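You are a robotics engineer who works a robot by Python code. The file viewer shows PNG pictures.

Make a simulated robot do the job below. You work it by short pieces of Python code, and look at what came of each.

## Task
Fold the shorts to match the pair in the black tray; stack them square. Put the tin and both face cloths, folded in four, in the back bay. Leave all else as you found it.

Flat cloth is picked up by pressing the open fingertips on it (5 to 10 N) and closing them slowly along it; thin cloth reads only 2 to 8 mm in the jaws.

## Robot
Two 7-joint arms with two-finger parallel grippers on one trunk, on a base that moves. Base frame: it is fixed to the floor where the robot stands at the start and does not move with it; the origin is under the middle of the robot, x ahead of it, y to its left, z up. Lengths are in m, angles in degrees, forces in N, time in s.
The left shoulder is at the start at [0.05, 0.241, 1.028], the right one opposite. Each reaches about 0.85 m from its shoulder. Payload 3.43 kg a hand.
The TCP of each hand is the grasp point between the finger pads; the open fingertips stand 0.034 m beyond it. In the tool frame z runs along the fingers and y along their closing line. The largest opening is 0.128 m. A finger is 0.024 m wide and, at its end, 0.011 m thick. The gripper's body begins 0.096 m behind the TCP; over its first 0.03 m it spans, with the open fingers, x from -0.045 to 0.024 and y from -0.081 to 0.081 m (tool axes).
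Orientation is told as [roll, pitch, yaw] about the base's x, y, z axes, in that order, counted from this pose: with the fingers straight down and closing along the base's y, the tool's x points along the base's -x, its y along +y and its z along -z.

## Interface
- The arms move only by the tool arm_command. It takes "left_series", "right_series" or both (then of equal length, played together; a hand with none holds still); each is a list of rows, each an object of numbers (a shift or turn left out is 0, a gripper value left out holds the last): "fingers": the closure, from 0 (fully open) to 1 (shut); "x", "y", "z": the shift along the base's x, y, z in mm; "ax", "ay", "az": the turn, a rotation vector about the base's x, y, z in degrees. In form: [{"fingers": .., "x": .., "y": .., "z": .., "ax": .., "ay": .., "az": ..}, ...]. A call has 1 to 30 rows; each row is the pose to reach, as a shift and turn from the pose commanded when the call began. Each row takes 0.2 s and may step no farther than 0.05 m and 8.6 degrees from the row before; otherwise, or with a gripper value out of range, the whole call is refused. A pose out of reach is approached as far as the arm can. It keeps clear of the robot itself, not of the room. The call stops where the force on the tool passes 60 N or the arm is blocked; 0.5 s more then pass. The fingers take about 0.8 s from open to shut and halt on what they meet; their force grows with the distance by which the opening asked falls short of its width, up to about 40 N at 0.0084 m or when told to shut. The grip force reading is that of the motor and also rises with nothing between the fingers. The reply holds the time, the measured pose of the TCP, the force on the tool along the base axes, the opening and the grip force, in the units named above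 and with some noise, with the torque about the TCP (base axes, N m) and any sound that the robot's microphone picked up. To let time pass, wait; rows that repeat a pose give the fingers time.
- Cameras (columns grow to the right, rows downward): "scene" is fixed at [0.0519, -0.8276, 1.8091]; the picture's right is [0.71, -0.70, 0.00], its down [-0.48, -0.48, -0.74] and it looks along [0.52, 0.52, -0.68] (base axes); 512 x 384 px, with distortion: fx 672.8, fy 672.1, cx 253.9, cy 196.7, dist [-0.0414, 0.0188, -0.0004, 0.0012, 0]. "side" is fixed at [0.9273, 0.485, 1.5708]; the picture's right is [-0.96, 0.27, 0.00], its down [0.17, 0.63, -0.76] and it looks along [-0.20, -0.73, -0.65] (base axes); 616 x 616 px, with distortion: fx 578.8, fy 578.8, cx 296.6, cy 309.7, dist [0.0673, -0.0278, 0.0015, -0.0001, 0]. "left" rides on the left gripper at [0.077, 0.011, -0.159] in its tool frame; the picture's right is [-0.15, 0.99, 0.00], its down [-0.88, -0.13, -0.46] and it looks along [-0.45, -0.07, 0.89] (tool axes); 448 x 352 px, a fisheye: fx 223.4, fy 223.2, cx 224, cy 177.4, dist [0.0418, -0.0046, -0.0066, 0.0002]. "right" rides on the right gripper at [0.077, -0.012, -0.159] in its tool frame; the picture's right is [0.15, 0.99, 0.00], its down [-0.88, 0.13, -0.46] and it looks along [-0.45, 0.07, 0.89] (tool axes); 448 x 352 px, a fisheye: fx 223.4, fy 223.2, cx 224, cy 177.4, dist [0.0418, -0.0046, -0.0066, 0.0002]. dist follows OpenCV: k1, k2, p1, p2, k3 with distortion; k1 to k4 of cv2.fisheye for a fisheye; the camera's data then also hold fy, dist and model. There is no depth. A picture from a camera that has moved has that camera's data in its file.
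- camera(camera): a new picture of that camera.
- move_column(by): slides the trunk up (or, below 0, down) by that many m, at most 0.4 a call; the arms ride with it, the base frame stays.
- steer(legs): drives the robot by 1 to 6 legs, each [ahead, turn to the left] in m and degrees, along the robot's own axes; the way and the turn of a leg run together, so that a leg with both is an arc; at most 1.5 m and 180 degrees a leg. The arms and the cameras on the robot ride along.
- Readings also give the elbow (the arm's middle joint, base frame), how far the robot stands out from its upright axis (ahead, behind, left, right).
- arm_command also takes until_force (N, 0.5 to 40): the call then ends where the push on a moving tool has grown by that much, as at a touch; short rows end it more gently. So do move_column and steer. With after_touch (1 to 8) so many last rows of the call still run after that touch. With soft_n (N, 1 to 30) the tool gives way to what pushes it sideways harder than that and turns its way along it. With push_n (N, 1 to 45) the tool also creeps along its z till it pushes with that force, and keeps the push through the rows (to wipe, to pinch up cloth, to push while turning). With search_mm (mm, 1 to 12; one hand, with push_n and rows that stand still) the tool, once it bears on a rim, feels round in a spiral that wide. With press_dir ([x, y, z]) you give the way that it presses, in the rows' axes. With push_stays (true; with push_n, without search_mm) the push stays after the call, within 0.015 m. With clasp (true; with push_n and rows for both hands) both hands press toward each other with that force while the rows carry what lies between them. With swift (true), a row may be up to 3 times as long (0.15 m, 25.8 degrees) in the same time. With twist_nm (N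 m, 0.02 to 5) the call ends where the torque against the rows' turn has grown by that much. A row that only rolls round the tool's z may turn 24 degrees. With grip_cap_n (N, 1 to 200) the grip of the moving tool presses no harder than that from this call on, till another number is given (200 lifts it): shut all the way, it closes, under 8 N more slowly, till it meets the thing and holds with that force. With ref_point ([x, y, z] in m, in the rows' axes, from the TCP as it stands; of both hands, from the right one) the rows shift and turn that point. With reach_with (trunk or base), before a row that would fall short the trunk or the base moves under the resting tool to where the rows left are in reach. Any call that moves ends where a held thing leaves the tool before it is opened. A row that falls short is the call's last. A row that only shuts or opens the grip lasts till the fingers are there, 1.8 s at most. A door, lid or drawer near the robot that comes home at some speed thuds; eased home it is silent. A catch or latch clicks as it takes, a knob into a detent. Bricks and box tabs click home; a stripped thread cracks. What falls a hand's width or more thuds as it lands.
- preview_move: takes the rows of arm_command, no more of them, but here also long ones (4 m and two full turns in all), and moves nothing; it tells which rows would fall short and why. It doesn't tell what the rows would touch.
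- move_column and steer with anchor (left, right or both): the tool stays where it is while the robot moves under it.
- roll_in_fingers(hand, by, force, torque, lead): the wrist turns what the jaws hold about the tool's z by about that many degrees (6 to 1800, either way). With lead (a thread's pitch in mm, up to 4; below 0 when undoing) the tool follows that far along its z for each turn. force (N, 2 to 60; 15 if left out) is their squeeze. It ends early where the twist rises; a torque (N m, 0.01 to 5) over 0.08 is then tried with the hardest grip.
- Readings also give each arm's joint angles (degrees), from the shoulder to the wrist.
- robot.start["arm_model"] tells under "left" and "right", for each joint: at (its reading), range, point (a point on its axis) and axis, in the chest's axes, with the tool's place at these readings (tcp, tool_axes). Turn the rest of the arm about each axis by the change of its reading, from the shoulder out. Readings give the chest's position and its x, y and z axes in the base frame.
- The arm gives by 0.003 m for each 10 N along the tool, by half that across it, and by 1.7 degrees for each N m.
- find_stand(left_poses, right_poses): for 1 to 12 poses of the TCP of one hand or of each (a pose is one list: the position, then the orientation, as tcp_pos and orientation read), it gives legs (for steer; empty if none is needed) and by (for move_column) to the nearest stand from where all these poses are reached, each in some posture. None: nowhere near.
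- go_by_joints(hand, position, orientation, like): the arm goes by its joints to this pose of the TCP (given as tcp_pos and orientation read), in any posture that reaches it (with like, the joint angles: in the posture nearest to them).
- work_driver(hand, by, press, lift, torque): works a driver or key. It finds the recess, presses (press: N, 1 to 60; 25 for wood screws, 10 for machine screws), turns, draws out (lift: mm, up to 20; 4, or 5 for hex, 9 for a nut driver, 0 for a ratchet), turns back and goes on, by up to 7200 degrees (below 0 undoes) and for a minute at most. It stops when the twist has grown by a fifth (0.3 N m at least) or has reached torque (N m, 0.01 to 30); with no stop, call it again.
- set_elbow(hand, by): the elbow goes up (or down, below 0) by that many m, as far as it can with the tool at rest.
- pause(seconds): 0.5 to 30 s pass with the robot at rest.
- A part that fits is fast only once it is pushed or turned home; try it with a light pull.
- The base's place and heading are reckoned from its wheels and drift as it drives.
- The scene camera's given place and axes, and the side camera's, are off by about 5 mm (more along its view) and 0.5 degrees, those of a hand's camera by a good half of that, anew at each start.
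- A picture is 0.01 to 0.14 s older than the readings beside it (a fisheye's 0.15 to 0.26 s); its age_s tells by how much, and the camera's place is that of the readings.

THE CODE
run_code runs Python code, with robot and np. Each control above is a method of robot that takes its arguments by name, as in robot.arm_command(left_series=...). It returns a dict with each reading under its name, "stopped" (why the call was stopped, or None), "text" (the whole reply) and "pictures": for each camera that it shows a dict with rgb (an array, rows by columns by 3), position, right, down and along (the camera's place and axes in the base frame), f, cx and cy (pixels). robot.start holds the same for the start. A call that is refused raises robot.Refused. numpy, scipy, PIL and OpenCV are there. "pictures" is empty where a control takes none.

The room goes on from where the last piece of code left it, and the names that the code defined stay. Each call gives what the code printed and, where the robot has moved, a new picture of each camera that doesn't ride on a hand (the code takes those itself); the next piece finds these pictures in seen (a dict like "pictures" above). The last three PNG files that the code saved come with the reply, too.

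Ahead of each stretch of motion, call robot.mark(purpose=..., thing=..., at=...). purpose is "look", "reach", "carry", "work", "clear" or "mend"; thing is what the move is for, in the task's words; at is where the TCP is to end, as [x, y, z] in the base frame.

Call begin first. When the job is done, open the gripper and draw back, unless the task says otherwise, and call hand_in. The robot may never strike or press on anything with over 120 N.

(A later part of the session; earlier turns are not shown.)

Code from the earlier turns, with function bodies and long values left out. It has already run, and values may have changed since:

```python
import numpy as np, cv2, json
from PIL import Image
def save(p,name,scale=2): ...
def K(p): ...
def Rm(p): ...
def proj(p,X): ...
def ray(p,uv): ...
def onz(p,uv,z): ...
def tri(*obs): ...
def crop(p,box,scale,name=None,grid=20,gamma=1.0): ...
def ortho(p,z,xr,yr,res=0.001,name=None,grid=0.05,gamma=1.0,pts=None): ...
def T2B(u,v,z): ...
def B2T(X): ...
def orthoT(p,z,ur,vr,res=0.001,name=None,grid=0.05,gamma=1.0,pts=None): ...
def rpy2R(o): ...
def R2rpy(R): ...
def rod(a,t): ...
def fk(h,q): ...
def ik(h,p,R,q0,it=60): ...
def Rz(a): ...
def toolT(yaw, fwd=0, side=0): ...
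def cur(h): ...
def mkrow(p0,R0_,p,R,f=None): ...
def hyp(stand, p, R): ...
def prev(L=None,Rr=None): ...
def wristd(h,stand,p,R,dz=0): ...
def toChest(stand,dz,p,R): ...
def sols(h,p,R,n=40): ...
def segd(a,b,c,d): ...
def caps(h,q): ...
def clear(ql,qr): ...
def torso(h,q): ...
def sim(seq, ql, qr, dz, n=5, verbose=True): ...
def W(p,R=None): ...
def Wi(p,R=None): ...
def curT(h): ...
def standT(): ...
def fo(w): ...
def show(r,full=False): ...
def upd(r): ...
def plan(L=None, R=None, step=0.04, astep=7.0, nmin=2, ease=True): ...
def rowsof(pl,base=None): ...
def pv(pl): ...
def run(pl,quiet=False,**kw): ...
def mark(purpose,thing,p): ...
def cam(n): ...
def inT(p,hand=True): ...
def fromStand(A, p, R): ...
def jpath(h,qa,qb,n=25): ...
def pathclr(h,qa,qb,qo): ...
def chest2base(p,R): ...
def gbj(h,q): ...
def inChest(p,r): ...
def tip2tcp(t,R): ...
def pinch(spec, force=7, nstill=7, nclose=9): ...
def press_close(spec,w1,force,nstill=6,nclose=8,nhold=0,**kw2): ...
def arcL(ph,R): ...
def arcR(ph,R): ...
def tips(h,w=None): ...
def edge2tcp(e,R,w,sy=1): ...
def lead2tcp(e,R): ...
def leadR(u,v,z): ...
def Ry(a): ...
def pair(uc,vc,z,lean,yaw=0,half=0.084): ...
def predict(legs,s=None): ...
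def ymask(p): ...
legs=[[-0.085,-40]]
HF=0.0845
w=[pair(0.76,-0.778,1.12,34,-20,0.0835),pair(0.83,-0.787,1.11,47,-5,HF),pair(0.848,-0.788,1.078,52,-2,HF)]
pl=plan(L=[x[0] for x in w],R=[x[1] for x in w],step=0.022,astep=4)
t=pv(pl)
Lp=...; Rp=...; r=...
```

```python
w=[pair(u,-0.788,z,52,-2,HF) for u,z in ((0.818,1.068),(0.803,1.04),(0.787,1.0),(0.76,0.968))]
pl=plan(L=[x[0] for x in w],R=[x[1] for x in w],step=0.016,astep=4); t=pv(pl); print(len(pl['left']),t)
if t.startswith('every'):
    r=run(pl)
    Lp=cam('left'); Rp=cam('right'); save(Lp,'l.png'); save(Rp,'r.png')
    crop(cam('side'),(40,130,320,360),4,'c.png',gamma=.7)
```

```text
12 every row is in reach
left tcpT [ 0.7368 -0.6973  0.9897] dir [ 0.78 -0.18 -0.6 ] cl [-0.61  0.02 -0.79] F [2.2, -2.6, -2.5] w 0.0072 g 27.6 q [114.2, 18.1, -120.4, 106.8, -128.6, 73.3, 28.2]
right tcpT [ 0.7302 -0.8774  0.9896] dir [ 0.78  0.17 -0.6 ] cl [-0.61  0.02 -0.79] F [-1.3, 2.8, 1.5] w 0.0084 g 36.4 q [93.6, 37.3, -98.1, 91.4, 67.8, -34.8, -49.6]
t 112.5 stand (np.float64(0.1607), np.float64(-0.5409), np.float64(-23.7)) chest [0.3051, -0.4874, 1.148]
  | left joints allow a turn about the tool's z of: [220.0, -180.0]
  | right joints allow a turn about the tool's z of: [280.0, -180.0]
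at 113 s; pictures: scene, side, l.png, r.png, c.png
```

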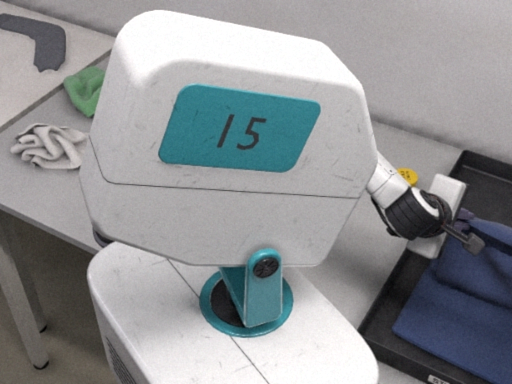

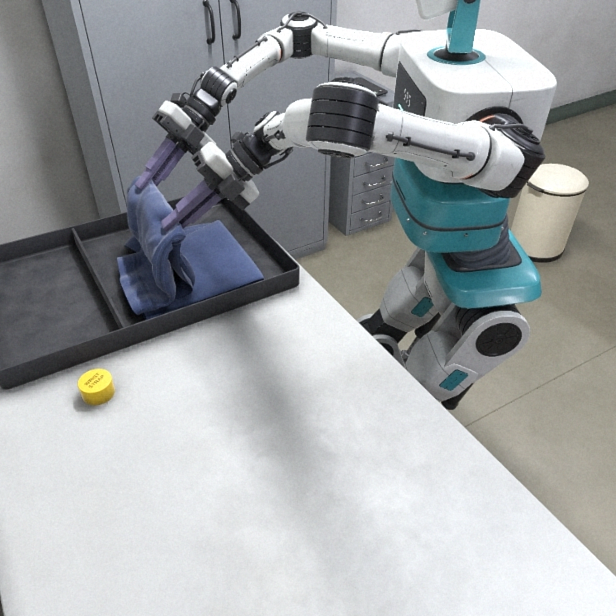

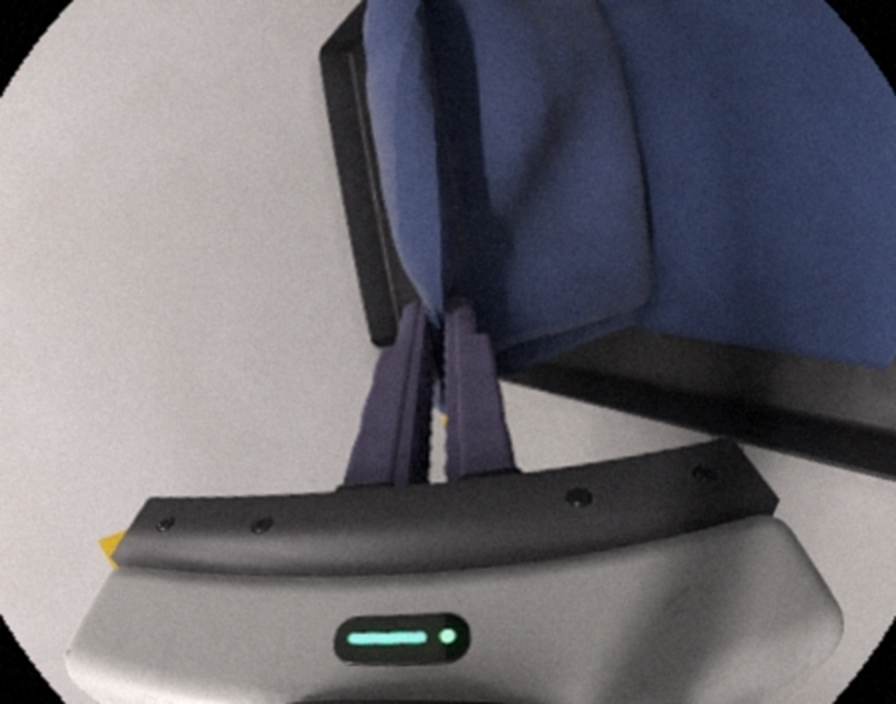

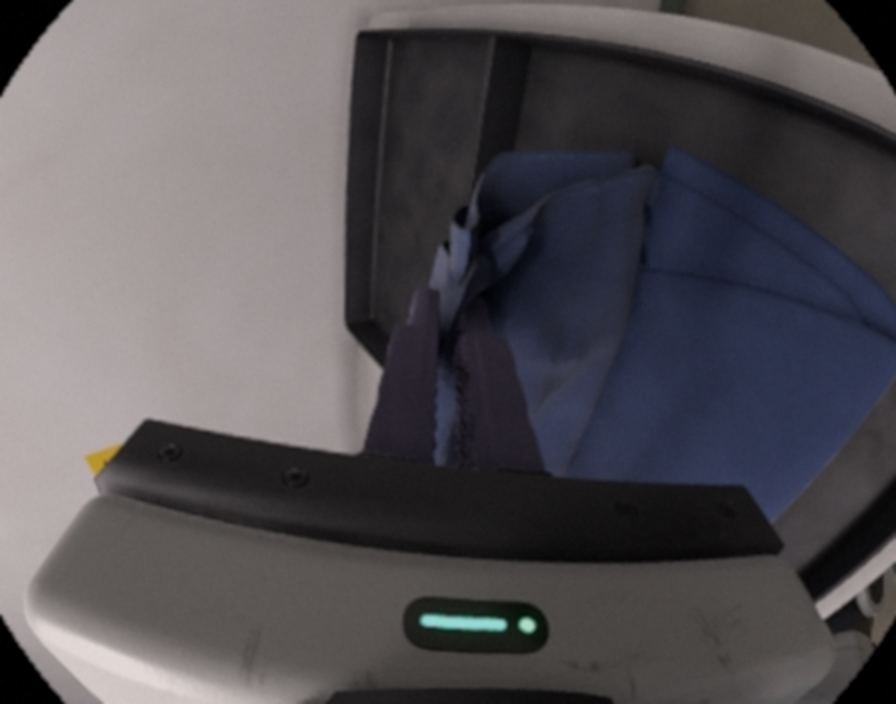

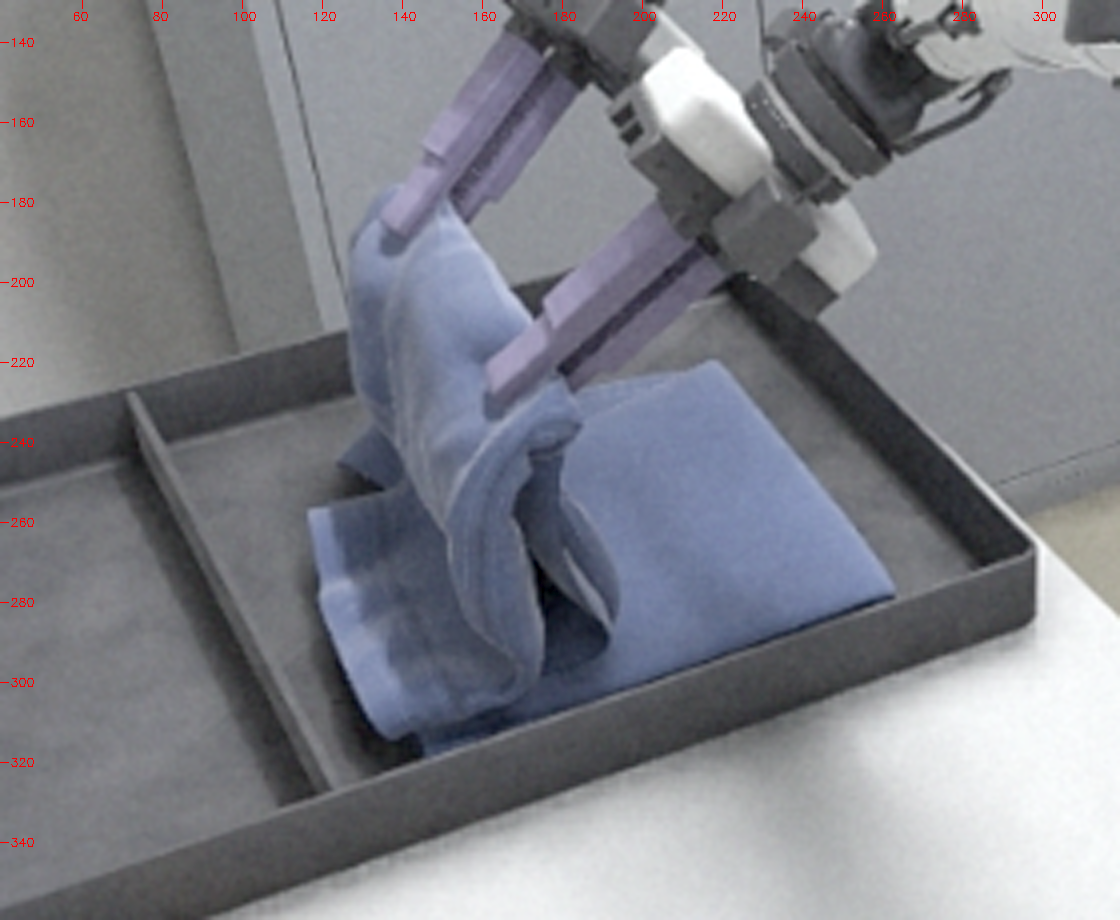

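```python
w=[pair(u,-0.787,z,52,-2,HF) for u,z in ((0.705,0.915),(0.66,0.872),(0.628,0.848))]
pl=plan(L=[x[0] for x in w],R=[x[1] for x in w],step=0.018,astep=4); t=pv(pl); print(len(pl['left']),t)
if t.startswith('every'):
    r=run(pl)
    Lp=cam('left'); Rp=cam('right'); save(Lp,'l.png'); save(Rp,'r.png')
    crop(cam('side'),(80,170,330,350),5,'c.png',gamma=.7)
```

```text
12 every row is in reach
left tcpT [ 0.6039 -0.697   0.8697] dir [ 0.77 -0.18 -0.61] cl [-0.62  0.02 -0.79] F [2.4, -4.3, -0.3] w 0.0072 g 27.2 q [99.1, 2.8, -124.8, 116.3, -138.8, 90.8, 54.0]
right tcpT [ 0.599  -0.8771  0.869 ] dir [ 0.78  0.17 -0.6 ] cl [-0.61  0.02 -0.79] F [0.2, 4.5, 3.2] w 0.0084 g 35.9 q [73.2, 55.7, -96.7, 115.7, 31.1, -33.1, -28.7]
t 115.4 stand (np.float64(0.1607), np.float64(-0.5409), np.float64(-23.7)) chest [0.3049, -0.4874, 1.148]
  | left joints allow a turn about the tool's z of: [100.0, -140.0]
  | right joints allow a turn about the tool's z of: [280.0, -210.0]
at 116 s; pictures: scene, side, l.png, r.png, c.png
```

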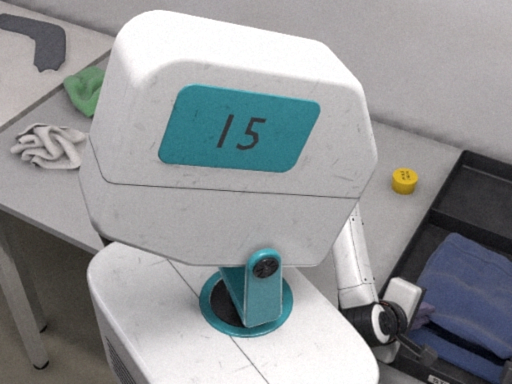

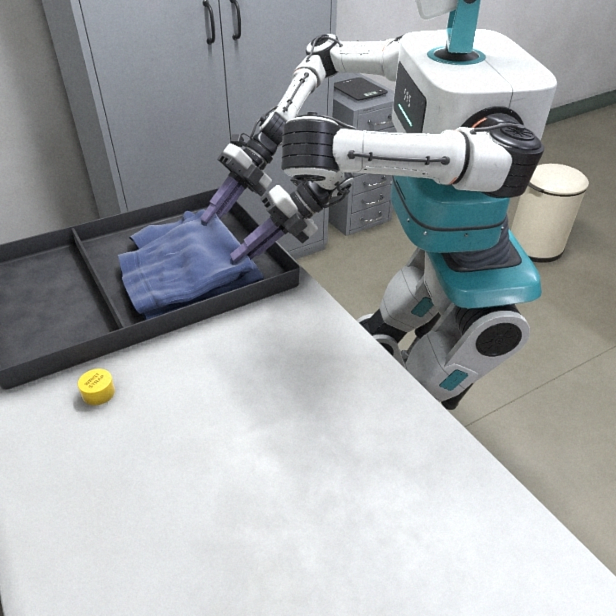

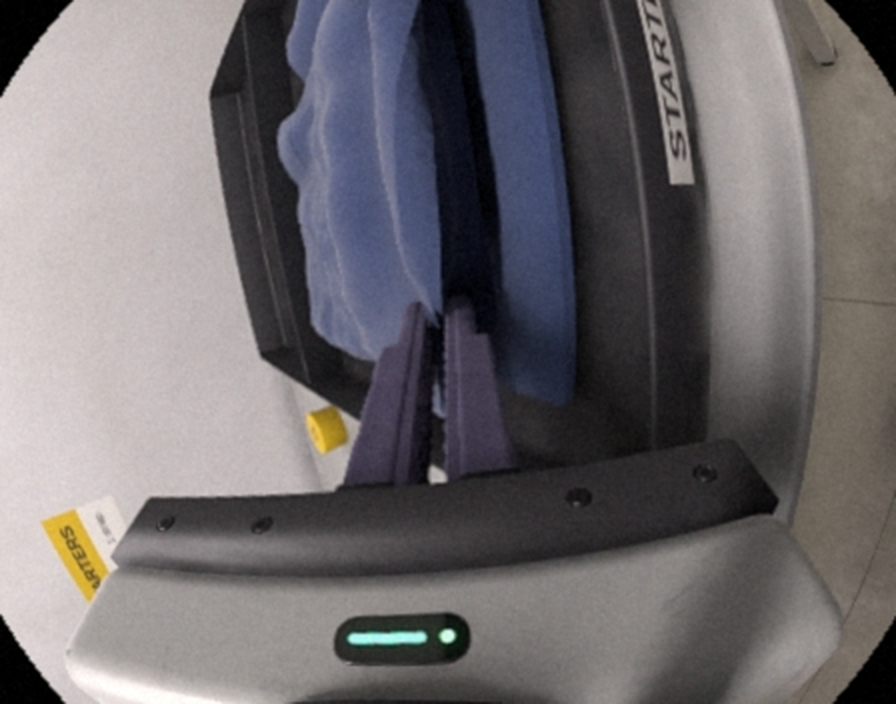

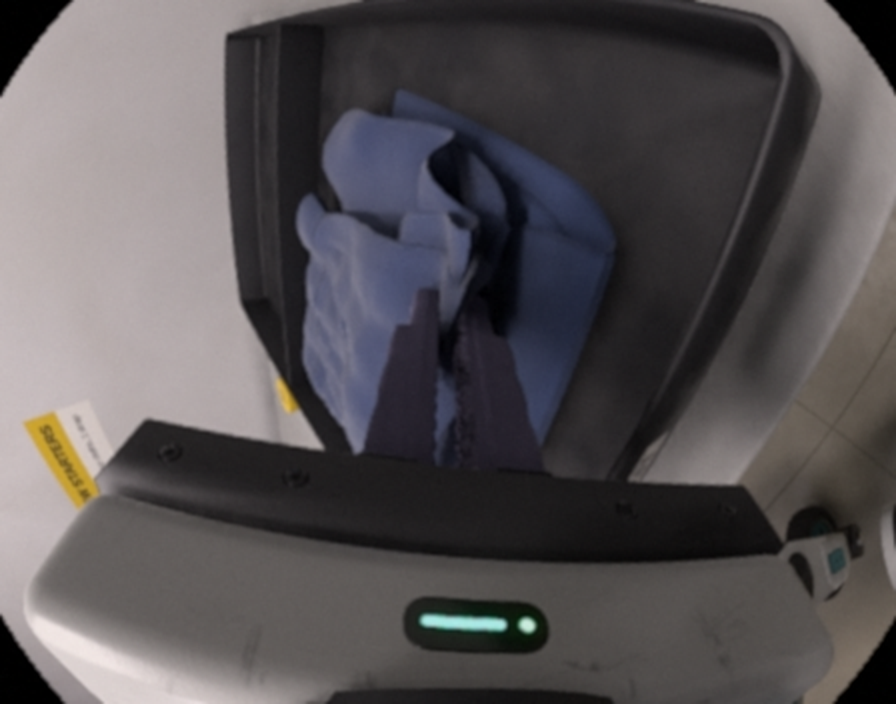

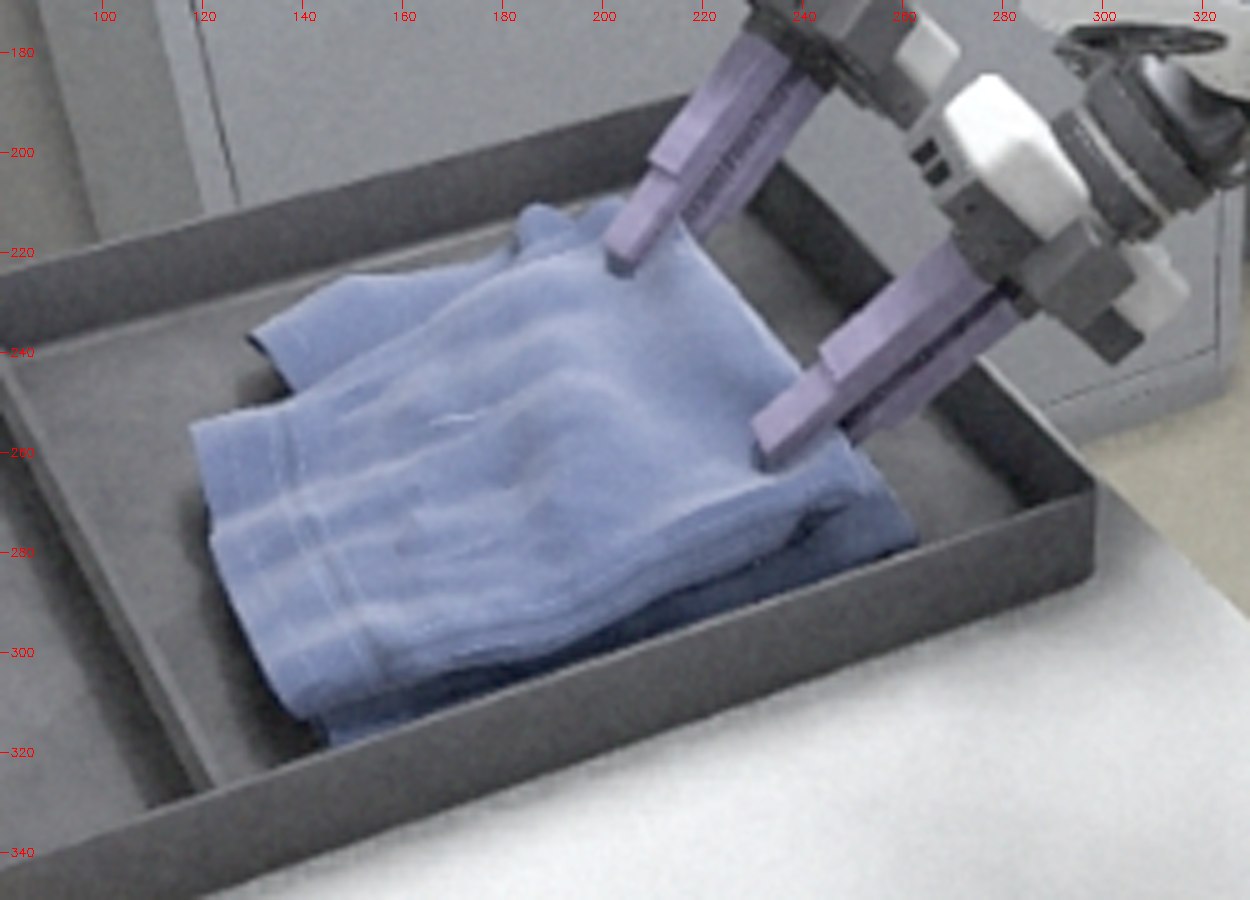

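```python
D2=inT(cam('side'),False); S2=inT(cam('scene'),False)
mod=[(0.587,-0.657),(0.577,-0.92),(0.848,-0.85),(0.852,-0.66),(0.772,-0.94),(0.758,-0.955)]
ortho(D2,0.83,(0.5,0.95),(-1.03,-0.58),0.0005,'a.png',gamma=.6,pts=mod)
ortho(S2,0.83,(0.5,0.95),(-1.03,-0.58),0.0005,'b.png',gamma=.6,pts=mod)
crop(Rp,(120,20,330,230),5,'c.png',gamma=.55)
print('waist L',tri((D2,(139,312)),(S2,(453,232))))
print('waist R',tri((D2,(118,255)),(inT(Rp),(152,99))))
print('hem R',tri((D2,(129,237.5)),(inT(Rp),(178,56))))
```

```text
waist L (array([ 0.86078608, -0.66977812,  0.83188873]), [0.0094, 0.0094])
waist R (array([ 0.83588666, -0.86083672,  0.83757595]), [0.0025, 0.0025])
hem R (array([ 0.78778334, -0.93913022,  0.81966675]), [0.0002, 0.0002])
at 116 s; pictures: a.png, b.png, c.png
```

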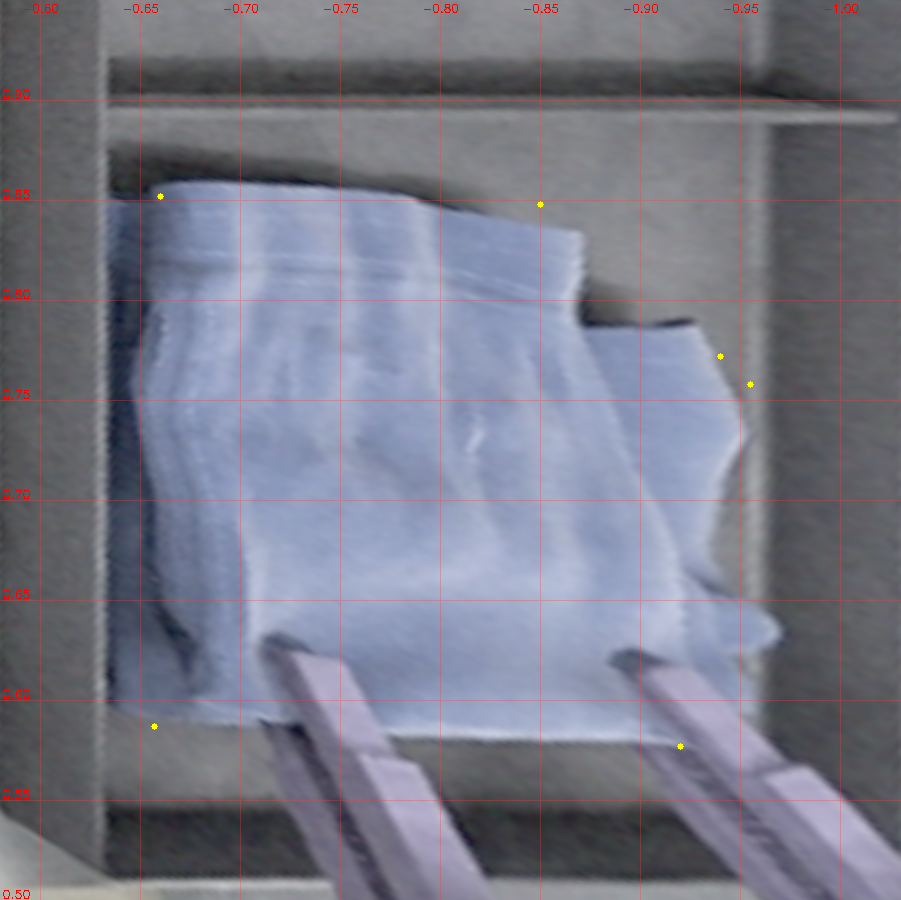

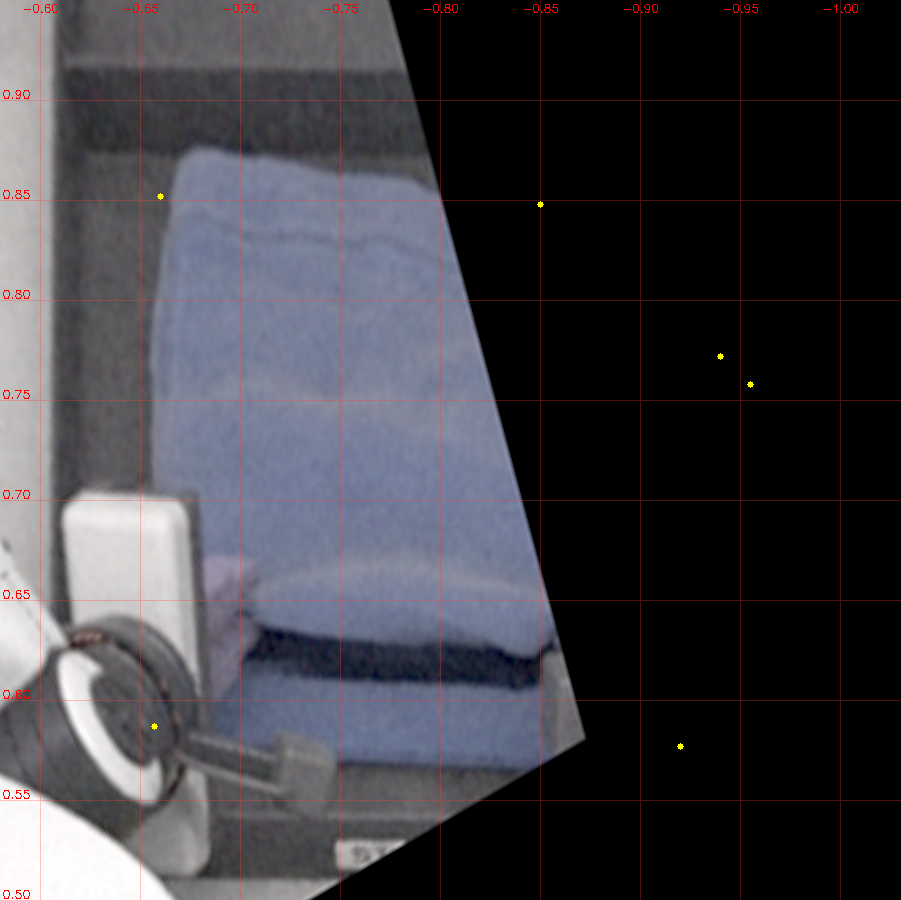

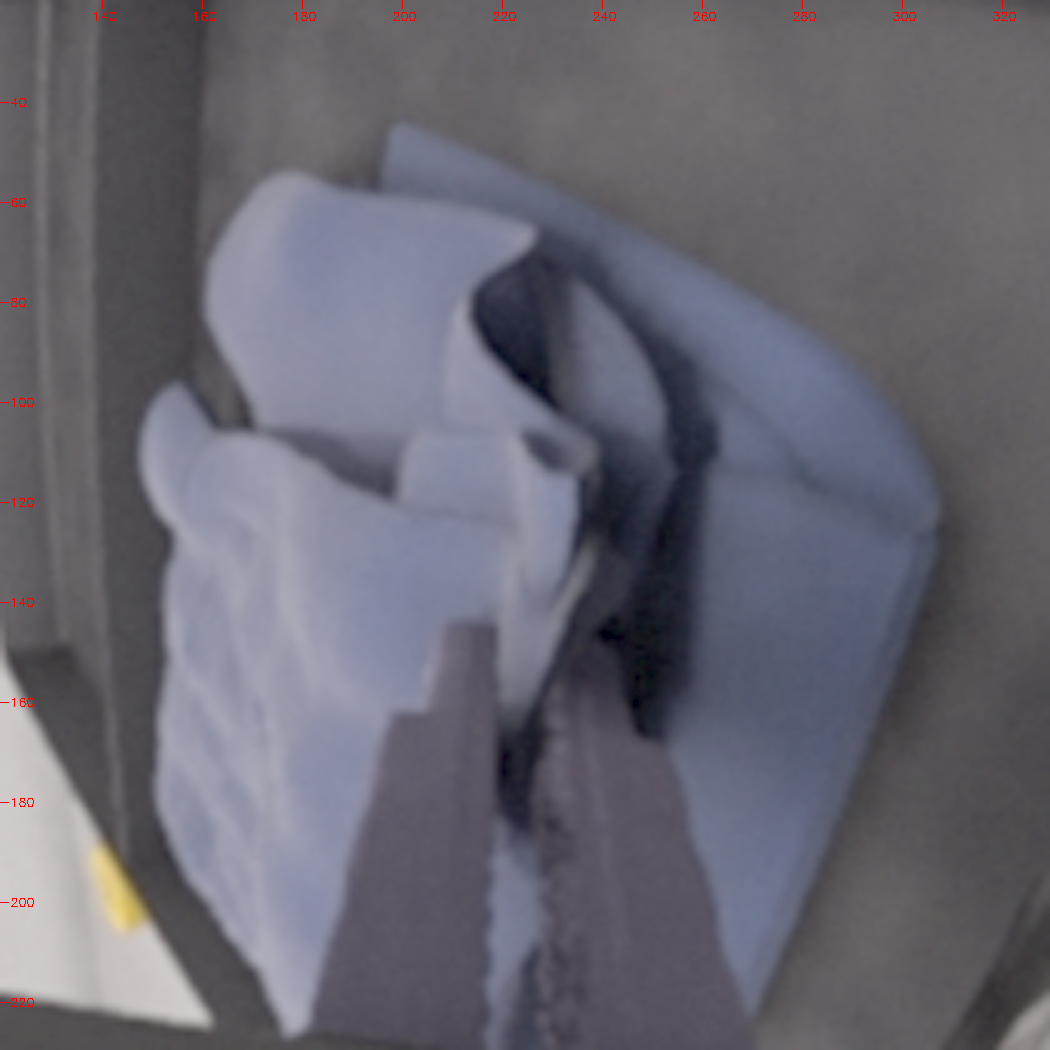

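```python
w=[pair(0.620,-0.785,0.842,50,-1.8,HF),pair(0.612,-0.784,0.836,48,-1.5,HF)]
pl=plan(L=[x[0] for x in w],R=[x[1] for x in w],step=0.008,astep=2); t=pv(pl); print(t)
assert t.startswith('every')
run(pl)
crop(cam('side'),(80,170,330,350),5,'a.png',gamma=.7)
w=[pair(0.612,-0.784,0.838,48,-1.5,HF),pair(0.611,-0.784,0.839,48,-1.5,HF),pair(0.578,-0.784,0.872,46,-1.5,HF),pair(0.565,-0.784,0.93,34,-1.5,0.095),pair(0.58,-0.784,0.99,22,-1.5,0.11)]
ff=[fo(0.016),fo(0.026),fo(0.028),fo(0.035),fo(0.05)]
pl=plan(L=[x[0]+(f,) for x,f in zip(w,ff)],R=[x[1]+(f,) for x,f in zip(w,ff)],step=0.02,astep=5); t=pv(pl); print(len(pl['left']),t)
assert t.startswith('every')
mark('clear','shorts',w[-1][1][0])
# open first, in the same call
pl={h:[(curT(h)[0]+[0,0,0.002],curT(h)[1],fo(0.018)),(curT(h)[0]+[0,0,0.003],curT(h)[1],fo(0.026))]+[(p,R,min(f,fo(0.026))) for p,R,f in l] for h,l in pl.items()}
r=run(pl)
Lp=cam('left'); Rp=cam('right'); save(Rp,'r.png')
crop(cam('side'),(80,170,330,350),5,'c.png',gamma=.7)
```

```text
every row is in reach
left tcpT [ 0.5899 -0.694   0.8585] dir [ 0.74 -0.18 -0.65] cl [-0.66  0.02 -0.75] F [3.8, -4.9, 0.8] w 0.0074 g 28.9 q [97.9, 3.2, -123.8, 117.0, -137.3, 89.9, 54.2]
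right tcpT [ 0.5854 -0.8741  0.8589] dir [ 0.74  0.17 -0.66] cl [-0.67  0.02 -0.74] F [-0.5, 3.7, 3.5] w 0.0085 g 35.9 q [74.9, 55.9, -98.6, 116.8, 36.1, -35.2, -31.0]
t 117.5 stand (np.float64(0.1607), np.float64(-0.5409), np.float64(-23.7)) chest [0.305, -0.4873, 1.148]
  | left joints allow a turn about the tool's z of: [110.0, -150.0]
  | right joints allow a turn about the tool's z of: [280.0, -200.0]
12 every row is in reach
left tcpT [ 0.57   -0.6672  1.02  ] dir [ 0.35 -0.16 -0.92] cl [-0.93  0.03 -0.36] F [1.1, -0.5, -1.2] w 0.0484 g 0.0 q [111.3, 25.4, -93.5, 118.2, -93.2, 86.5, 23.7]
right tcpT [ 0.5635 -0.9014  1.0198] dir [ 0.37  0.18 -0.91] cl [-0.93  0.02 -0.37] F [-0.2, -0.1, 1.1] w 0.0485 g 0.1 q [105.5, 50.1, -94.0, 103.8, 99.8, -71.1, -60.3]
t 121.5 stand (np.float64(0.1607), np.float64(-0.5409), np.float64(-23.7)) chest [0.305, -0.4874, 1.1475]
  | left joints allow a turn about the tool's z of: [190.0, -150.0]
  | right joints allow a turn about the tool's z of: [230.0, -110.0]
at 121 s; pictures: scene, side, a.png, r.png, c.png
```

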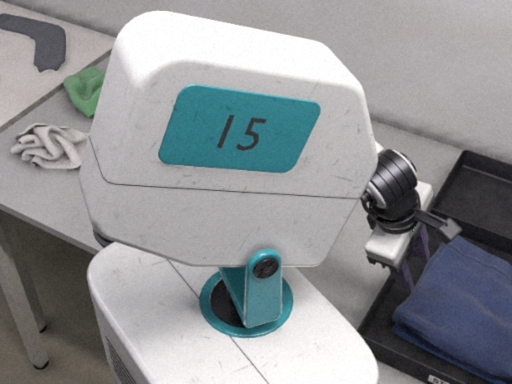

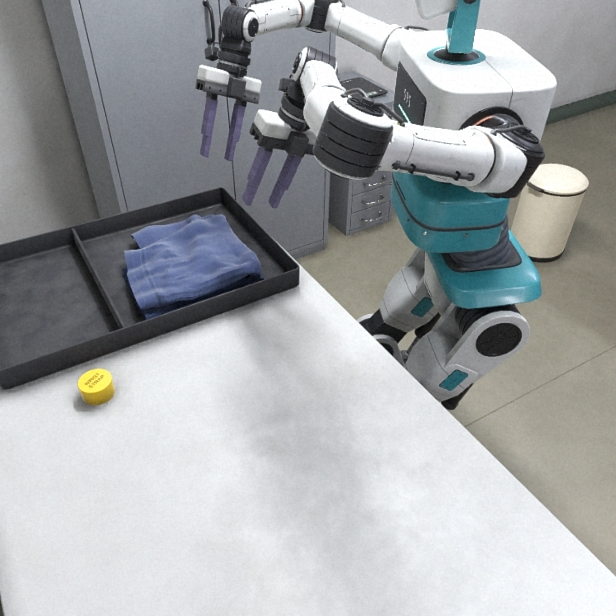

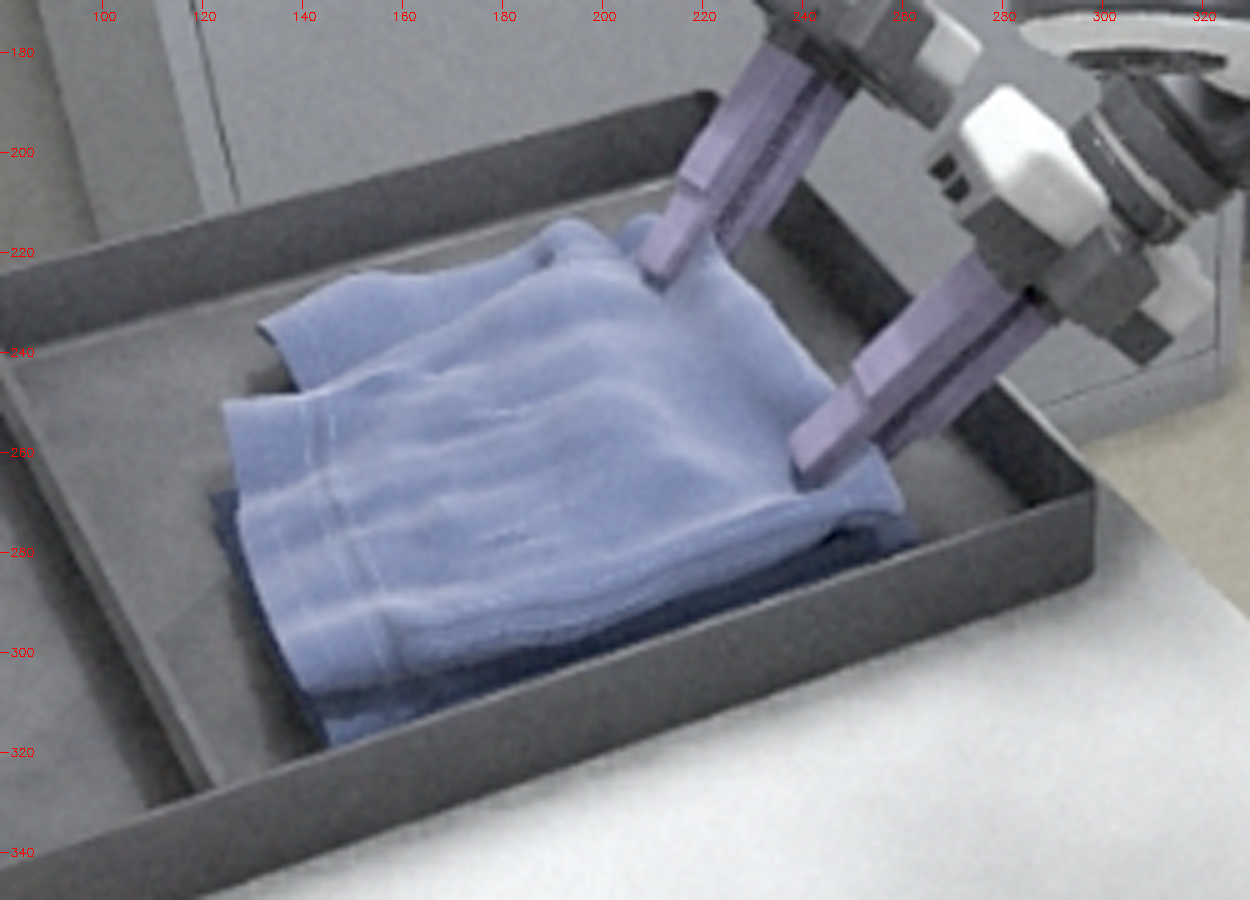

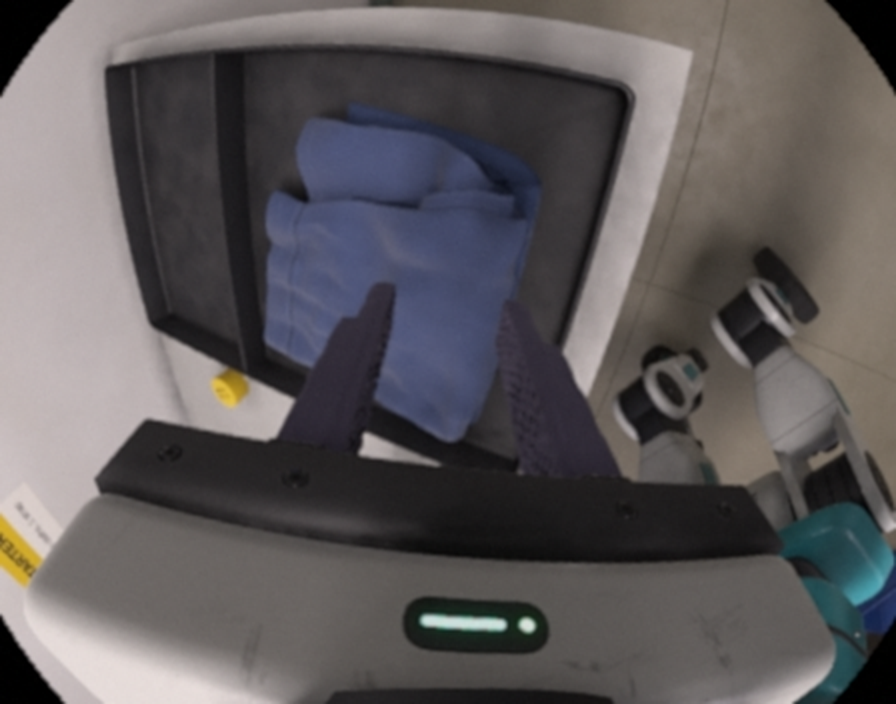

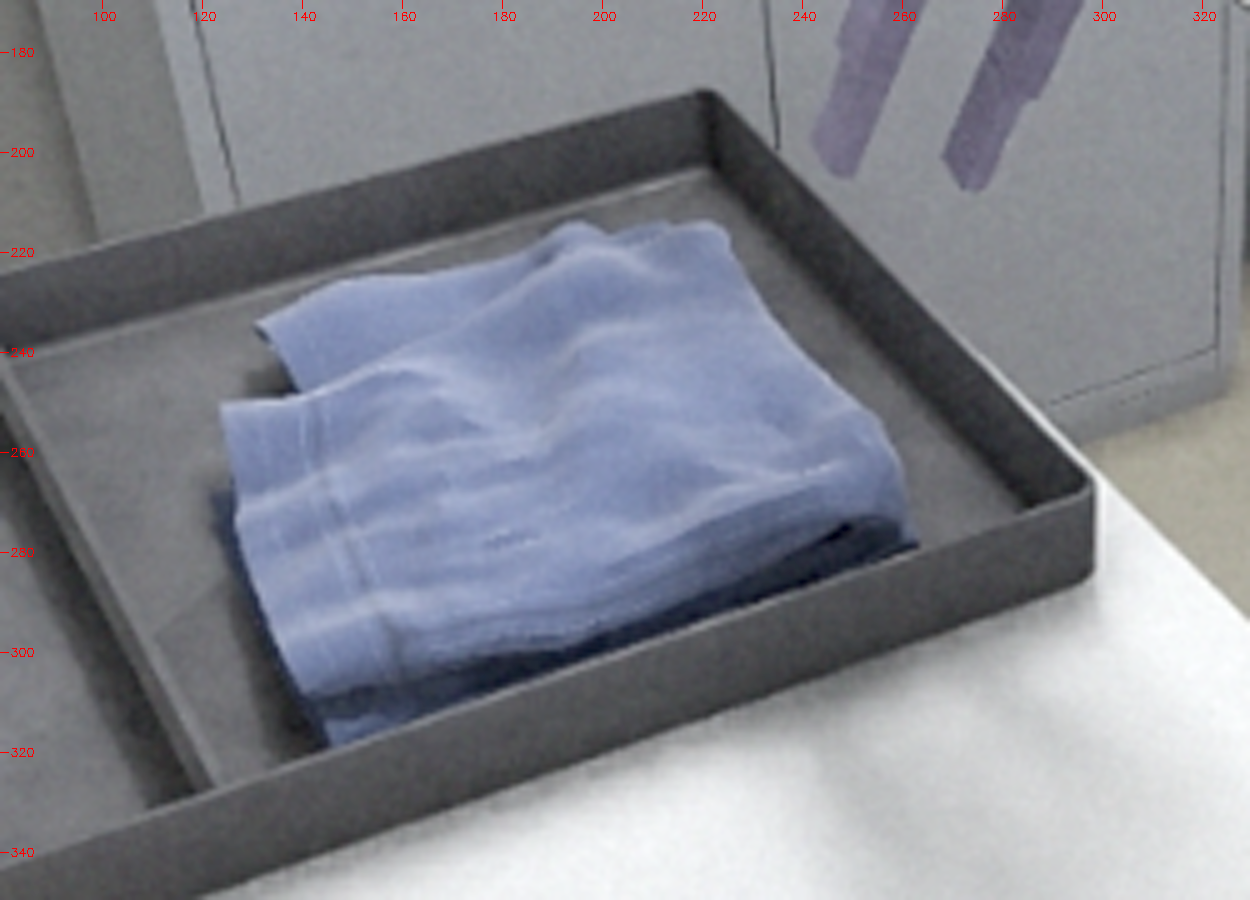

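```python
D2=inT(cam('side'),False); S2=inT(cam('scene'),False); l=inT(Lp); rr_=inT(Rp)
a=ortho(rr_,0.83,(0.5,0.95),(-1.03,-0.58),0.0007,None,gamma=.55,pts=mod)
b=ortho(l,0.83,(0.5,0.95),(-1.03,-0.58),0.0007,None,gamma=.55,pts=mod)
c=ortho(D2,0.83,(0.5,0.95),(-1.03,-0.58),0.0007,None,gamma=.55,pts=mod)
d=ortho(S2,0.83,(0.5,0.95),(-1.03,-0.58),0.0007,None,gamma=.55,pts=mod)
Image.fromarray(np.vstack([np.hstack([a,b]),np.hstack([c,d])])).save('a.png')
crop(Rp,(110,30,300,240),5,'b.png',gamma=.55); crop(Lp,(100,0,330,220),4.5,'c.png',gamma=.55)
```

```text
at 121 s; pictures: a.png, b.png, c.png
```

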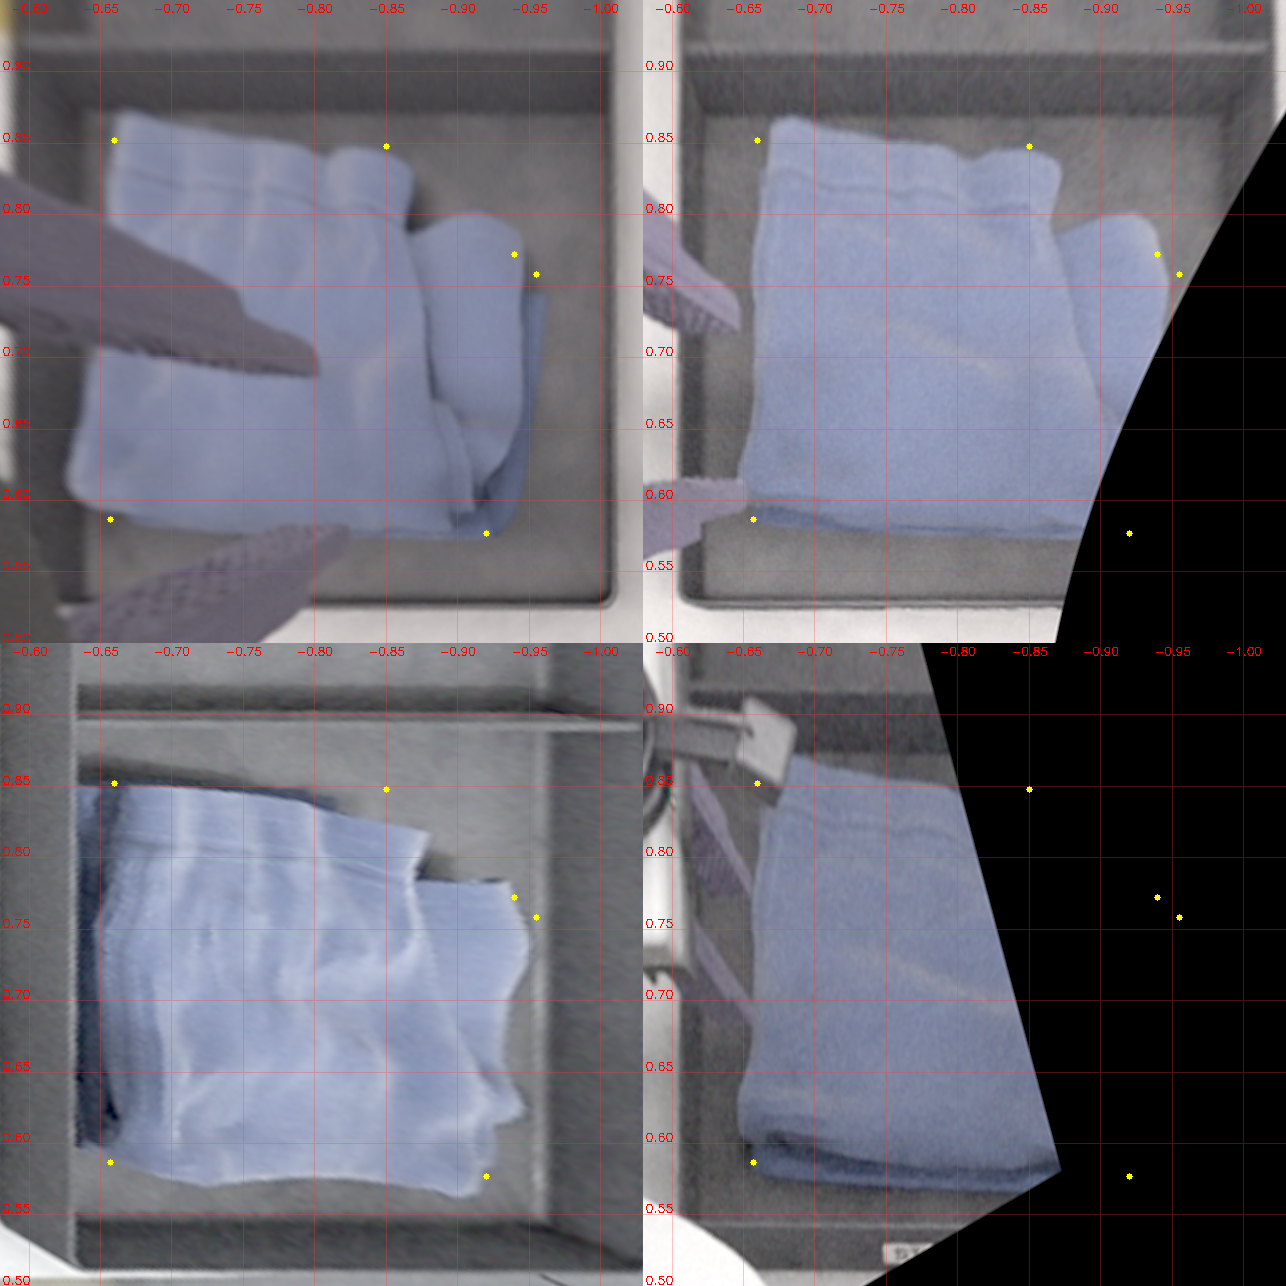

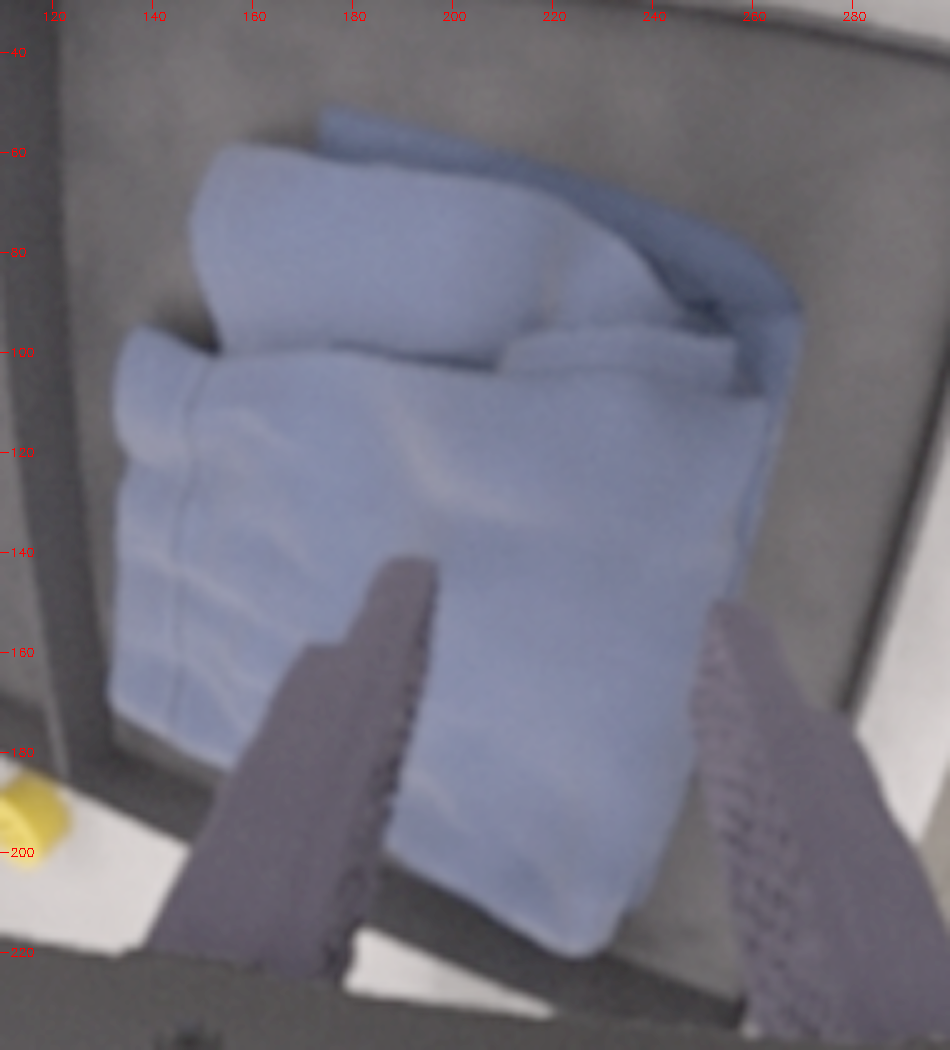

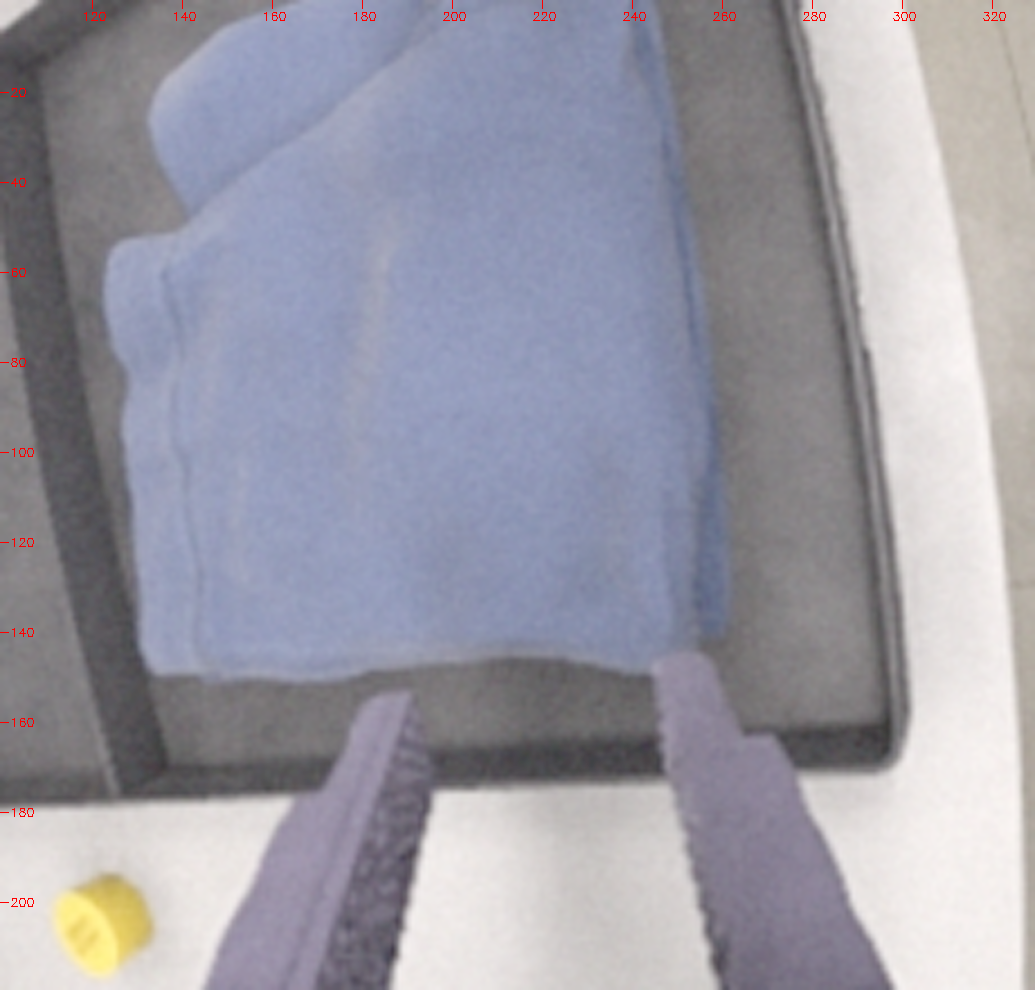

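```python
legs=[[0.127,42]]; P2=predict(legs)
RT=toolT(4,32)
pre=tip2tcp((0.93,-0.527,0.92),RT)
a=fromStand(P2,pre,RT); b=fromStand(P2,(0.66,-0.26,1.03),toolT(30,12))
pl=plan(L=[(*b,fo(0.07))],R=[(*a,fo(0.085))]); t=pv(pl); print(len(pl['left']),t)
print(a[0],b[0])
assert t.startswith('every')
mark('reach','tin',tip2tcp((0.988,-0.522,0.811),RT))
run(pl,quiet=True)
r=upd(robot.steer(legs=legs)); show(r)
Lp=cam('left'); Rp=cam('right'); save(Rp,'r.png')
ortho(inT(Rp),0.83,(0.82,1.2),(-0.8,-0.35),0.0005,'a.png',gamma=.6,grid=0.02)
```

```text
-> 0.285 -0.547 18.3
22 every row is in reach
[ 0.63928372 -0.94687146  0.94883364] [ 0.63149028 -0.57887906  1.03      ]
left tcpT [ 0.6586 -0.2613  1.0295] dir [ 0.19  0.1  -0.98] cl [-0.5   0.86 -0.01] F [1.4, -0.2, 0.5] w 0.0694 g 0.1 q [110.6, 40.8, -92.6, 112.2, -83.6, 92.5, -97.0]
right tcpT [ 0.9107 -0.5294  0.9483] dir [ 0.53  0.04 -0.85] cl [-0.07  1.   -0.  ] F [0.9, 0.5, -0.4] w 0.0855 g 0.0 q [96.8, 33.5, -98.6, 95.7, 63.6, -78.0, 80.6]
t 128.9 stand (np.float64(0.2905), np.float64(-0.5495), np.float64(18.3)) chest [0.4279, -0.4611, 1.1458]
at 129 s; pictures: scene, side, r.png, a.png
```

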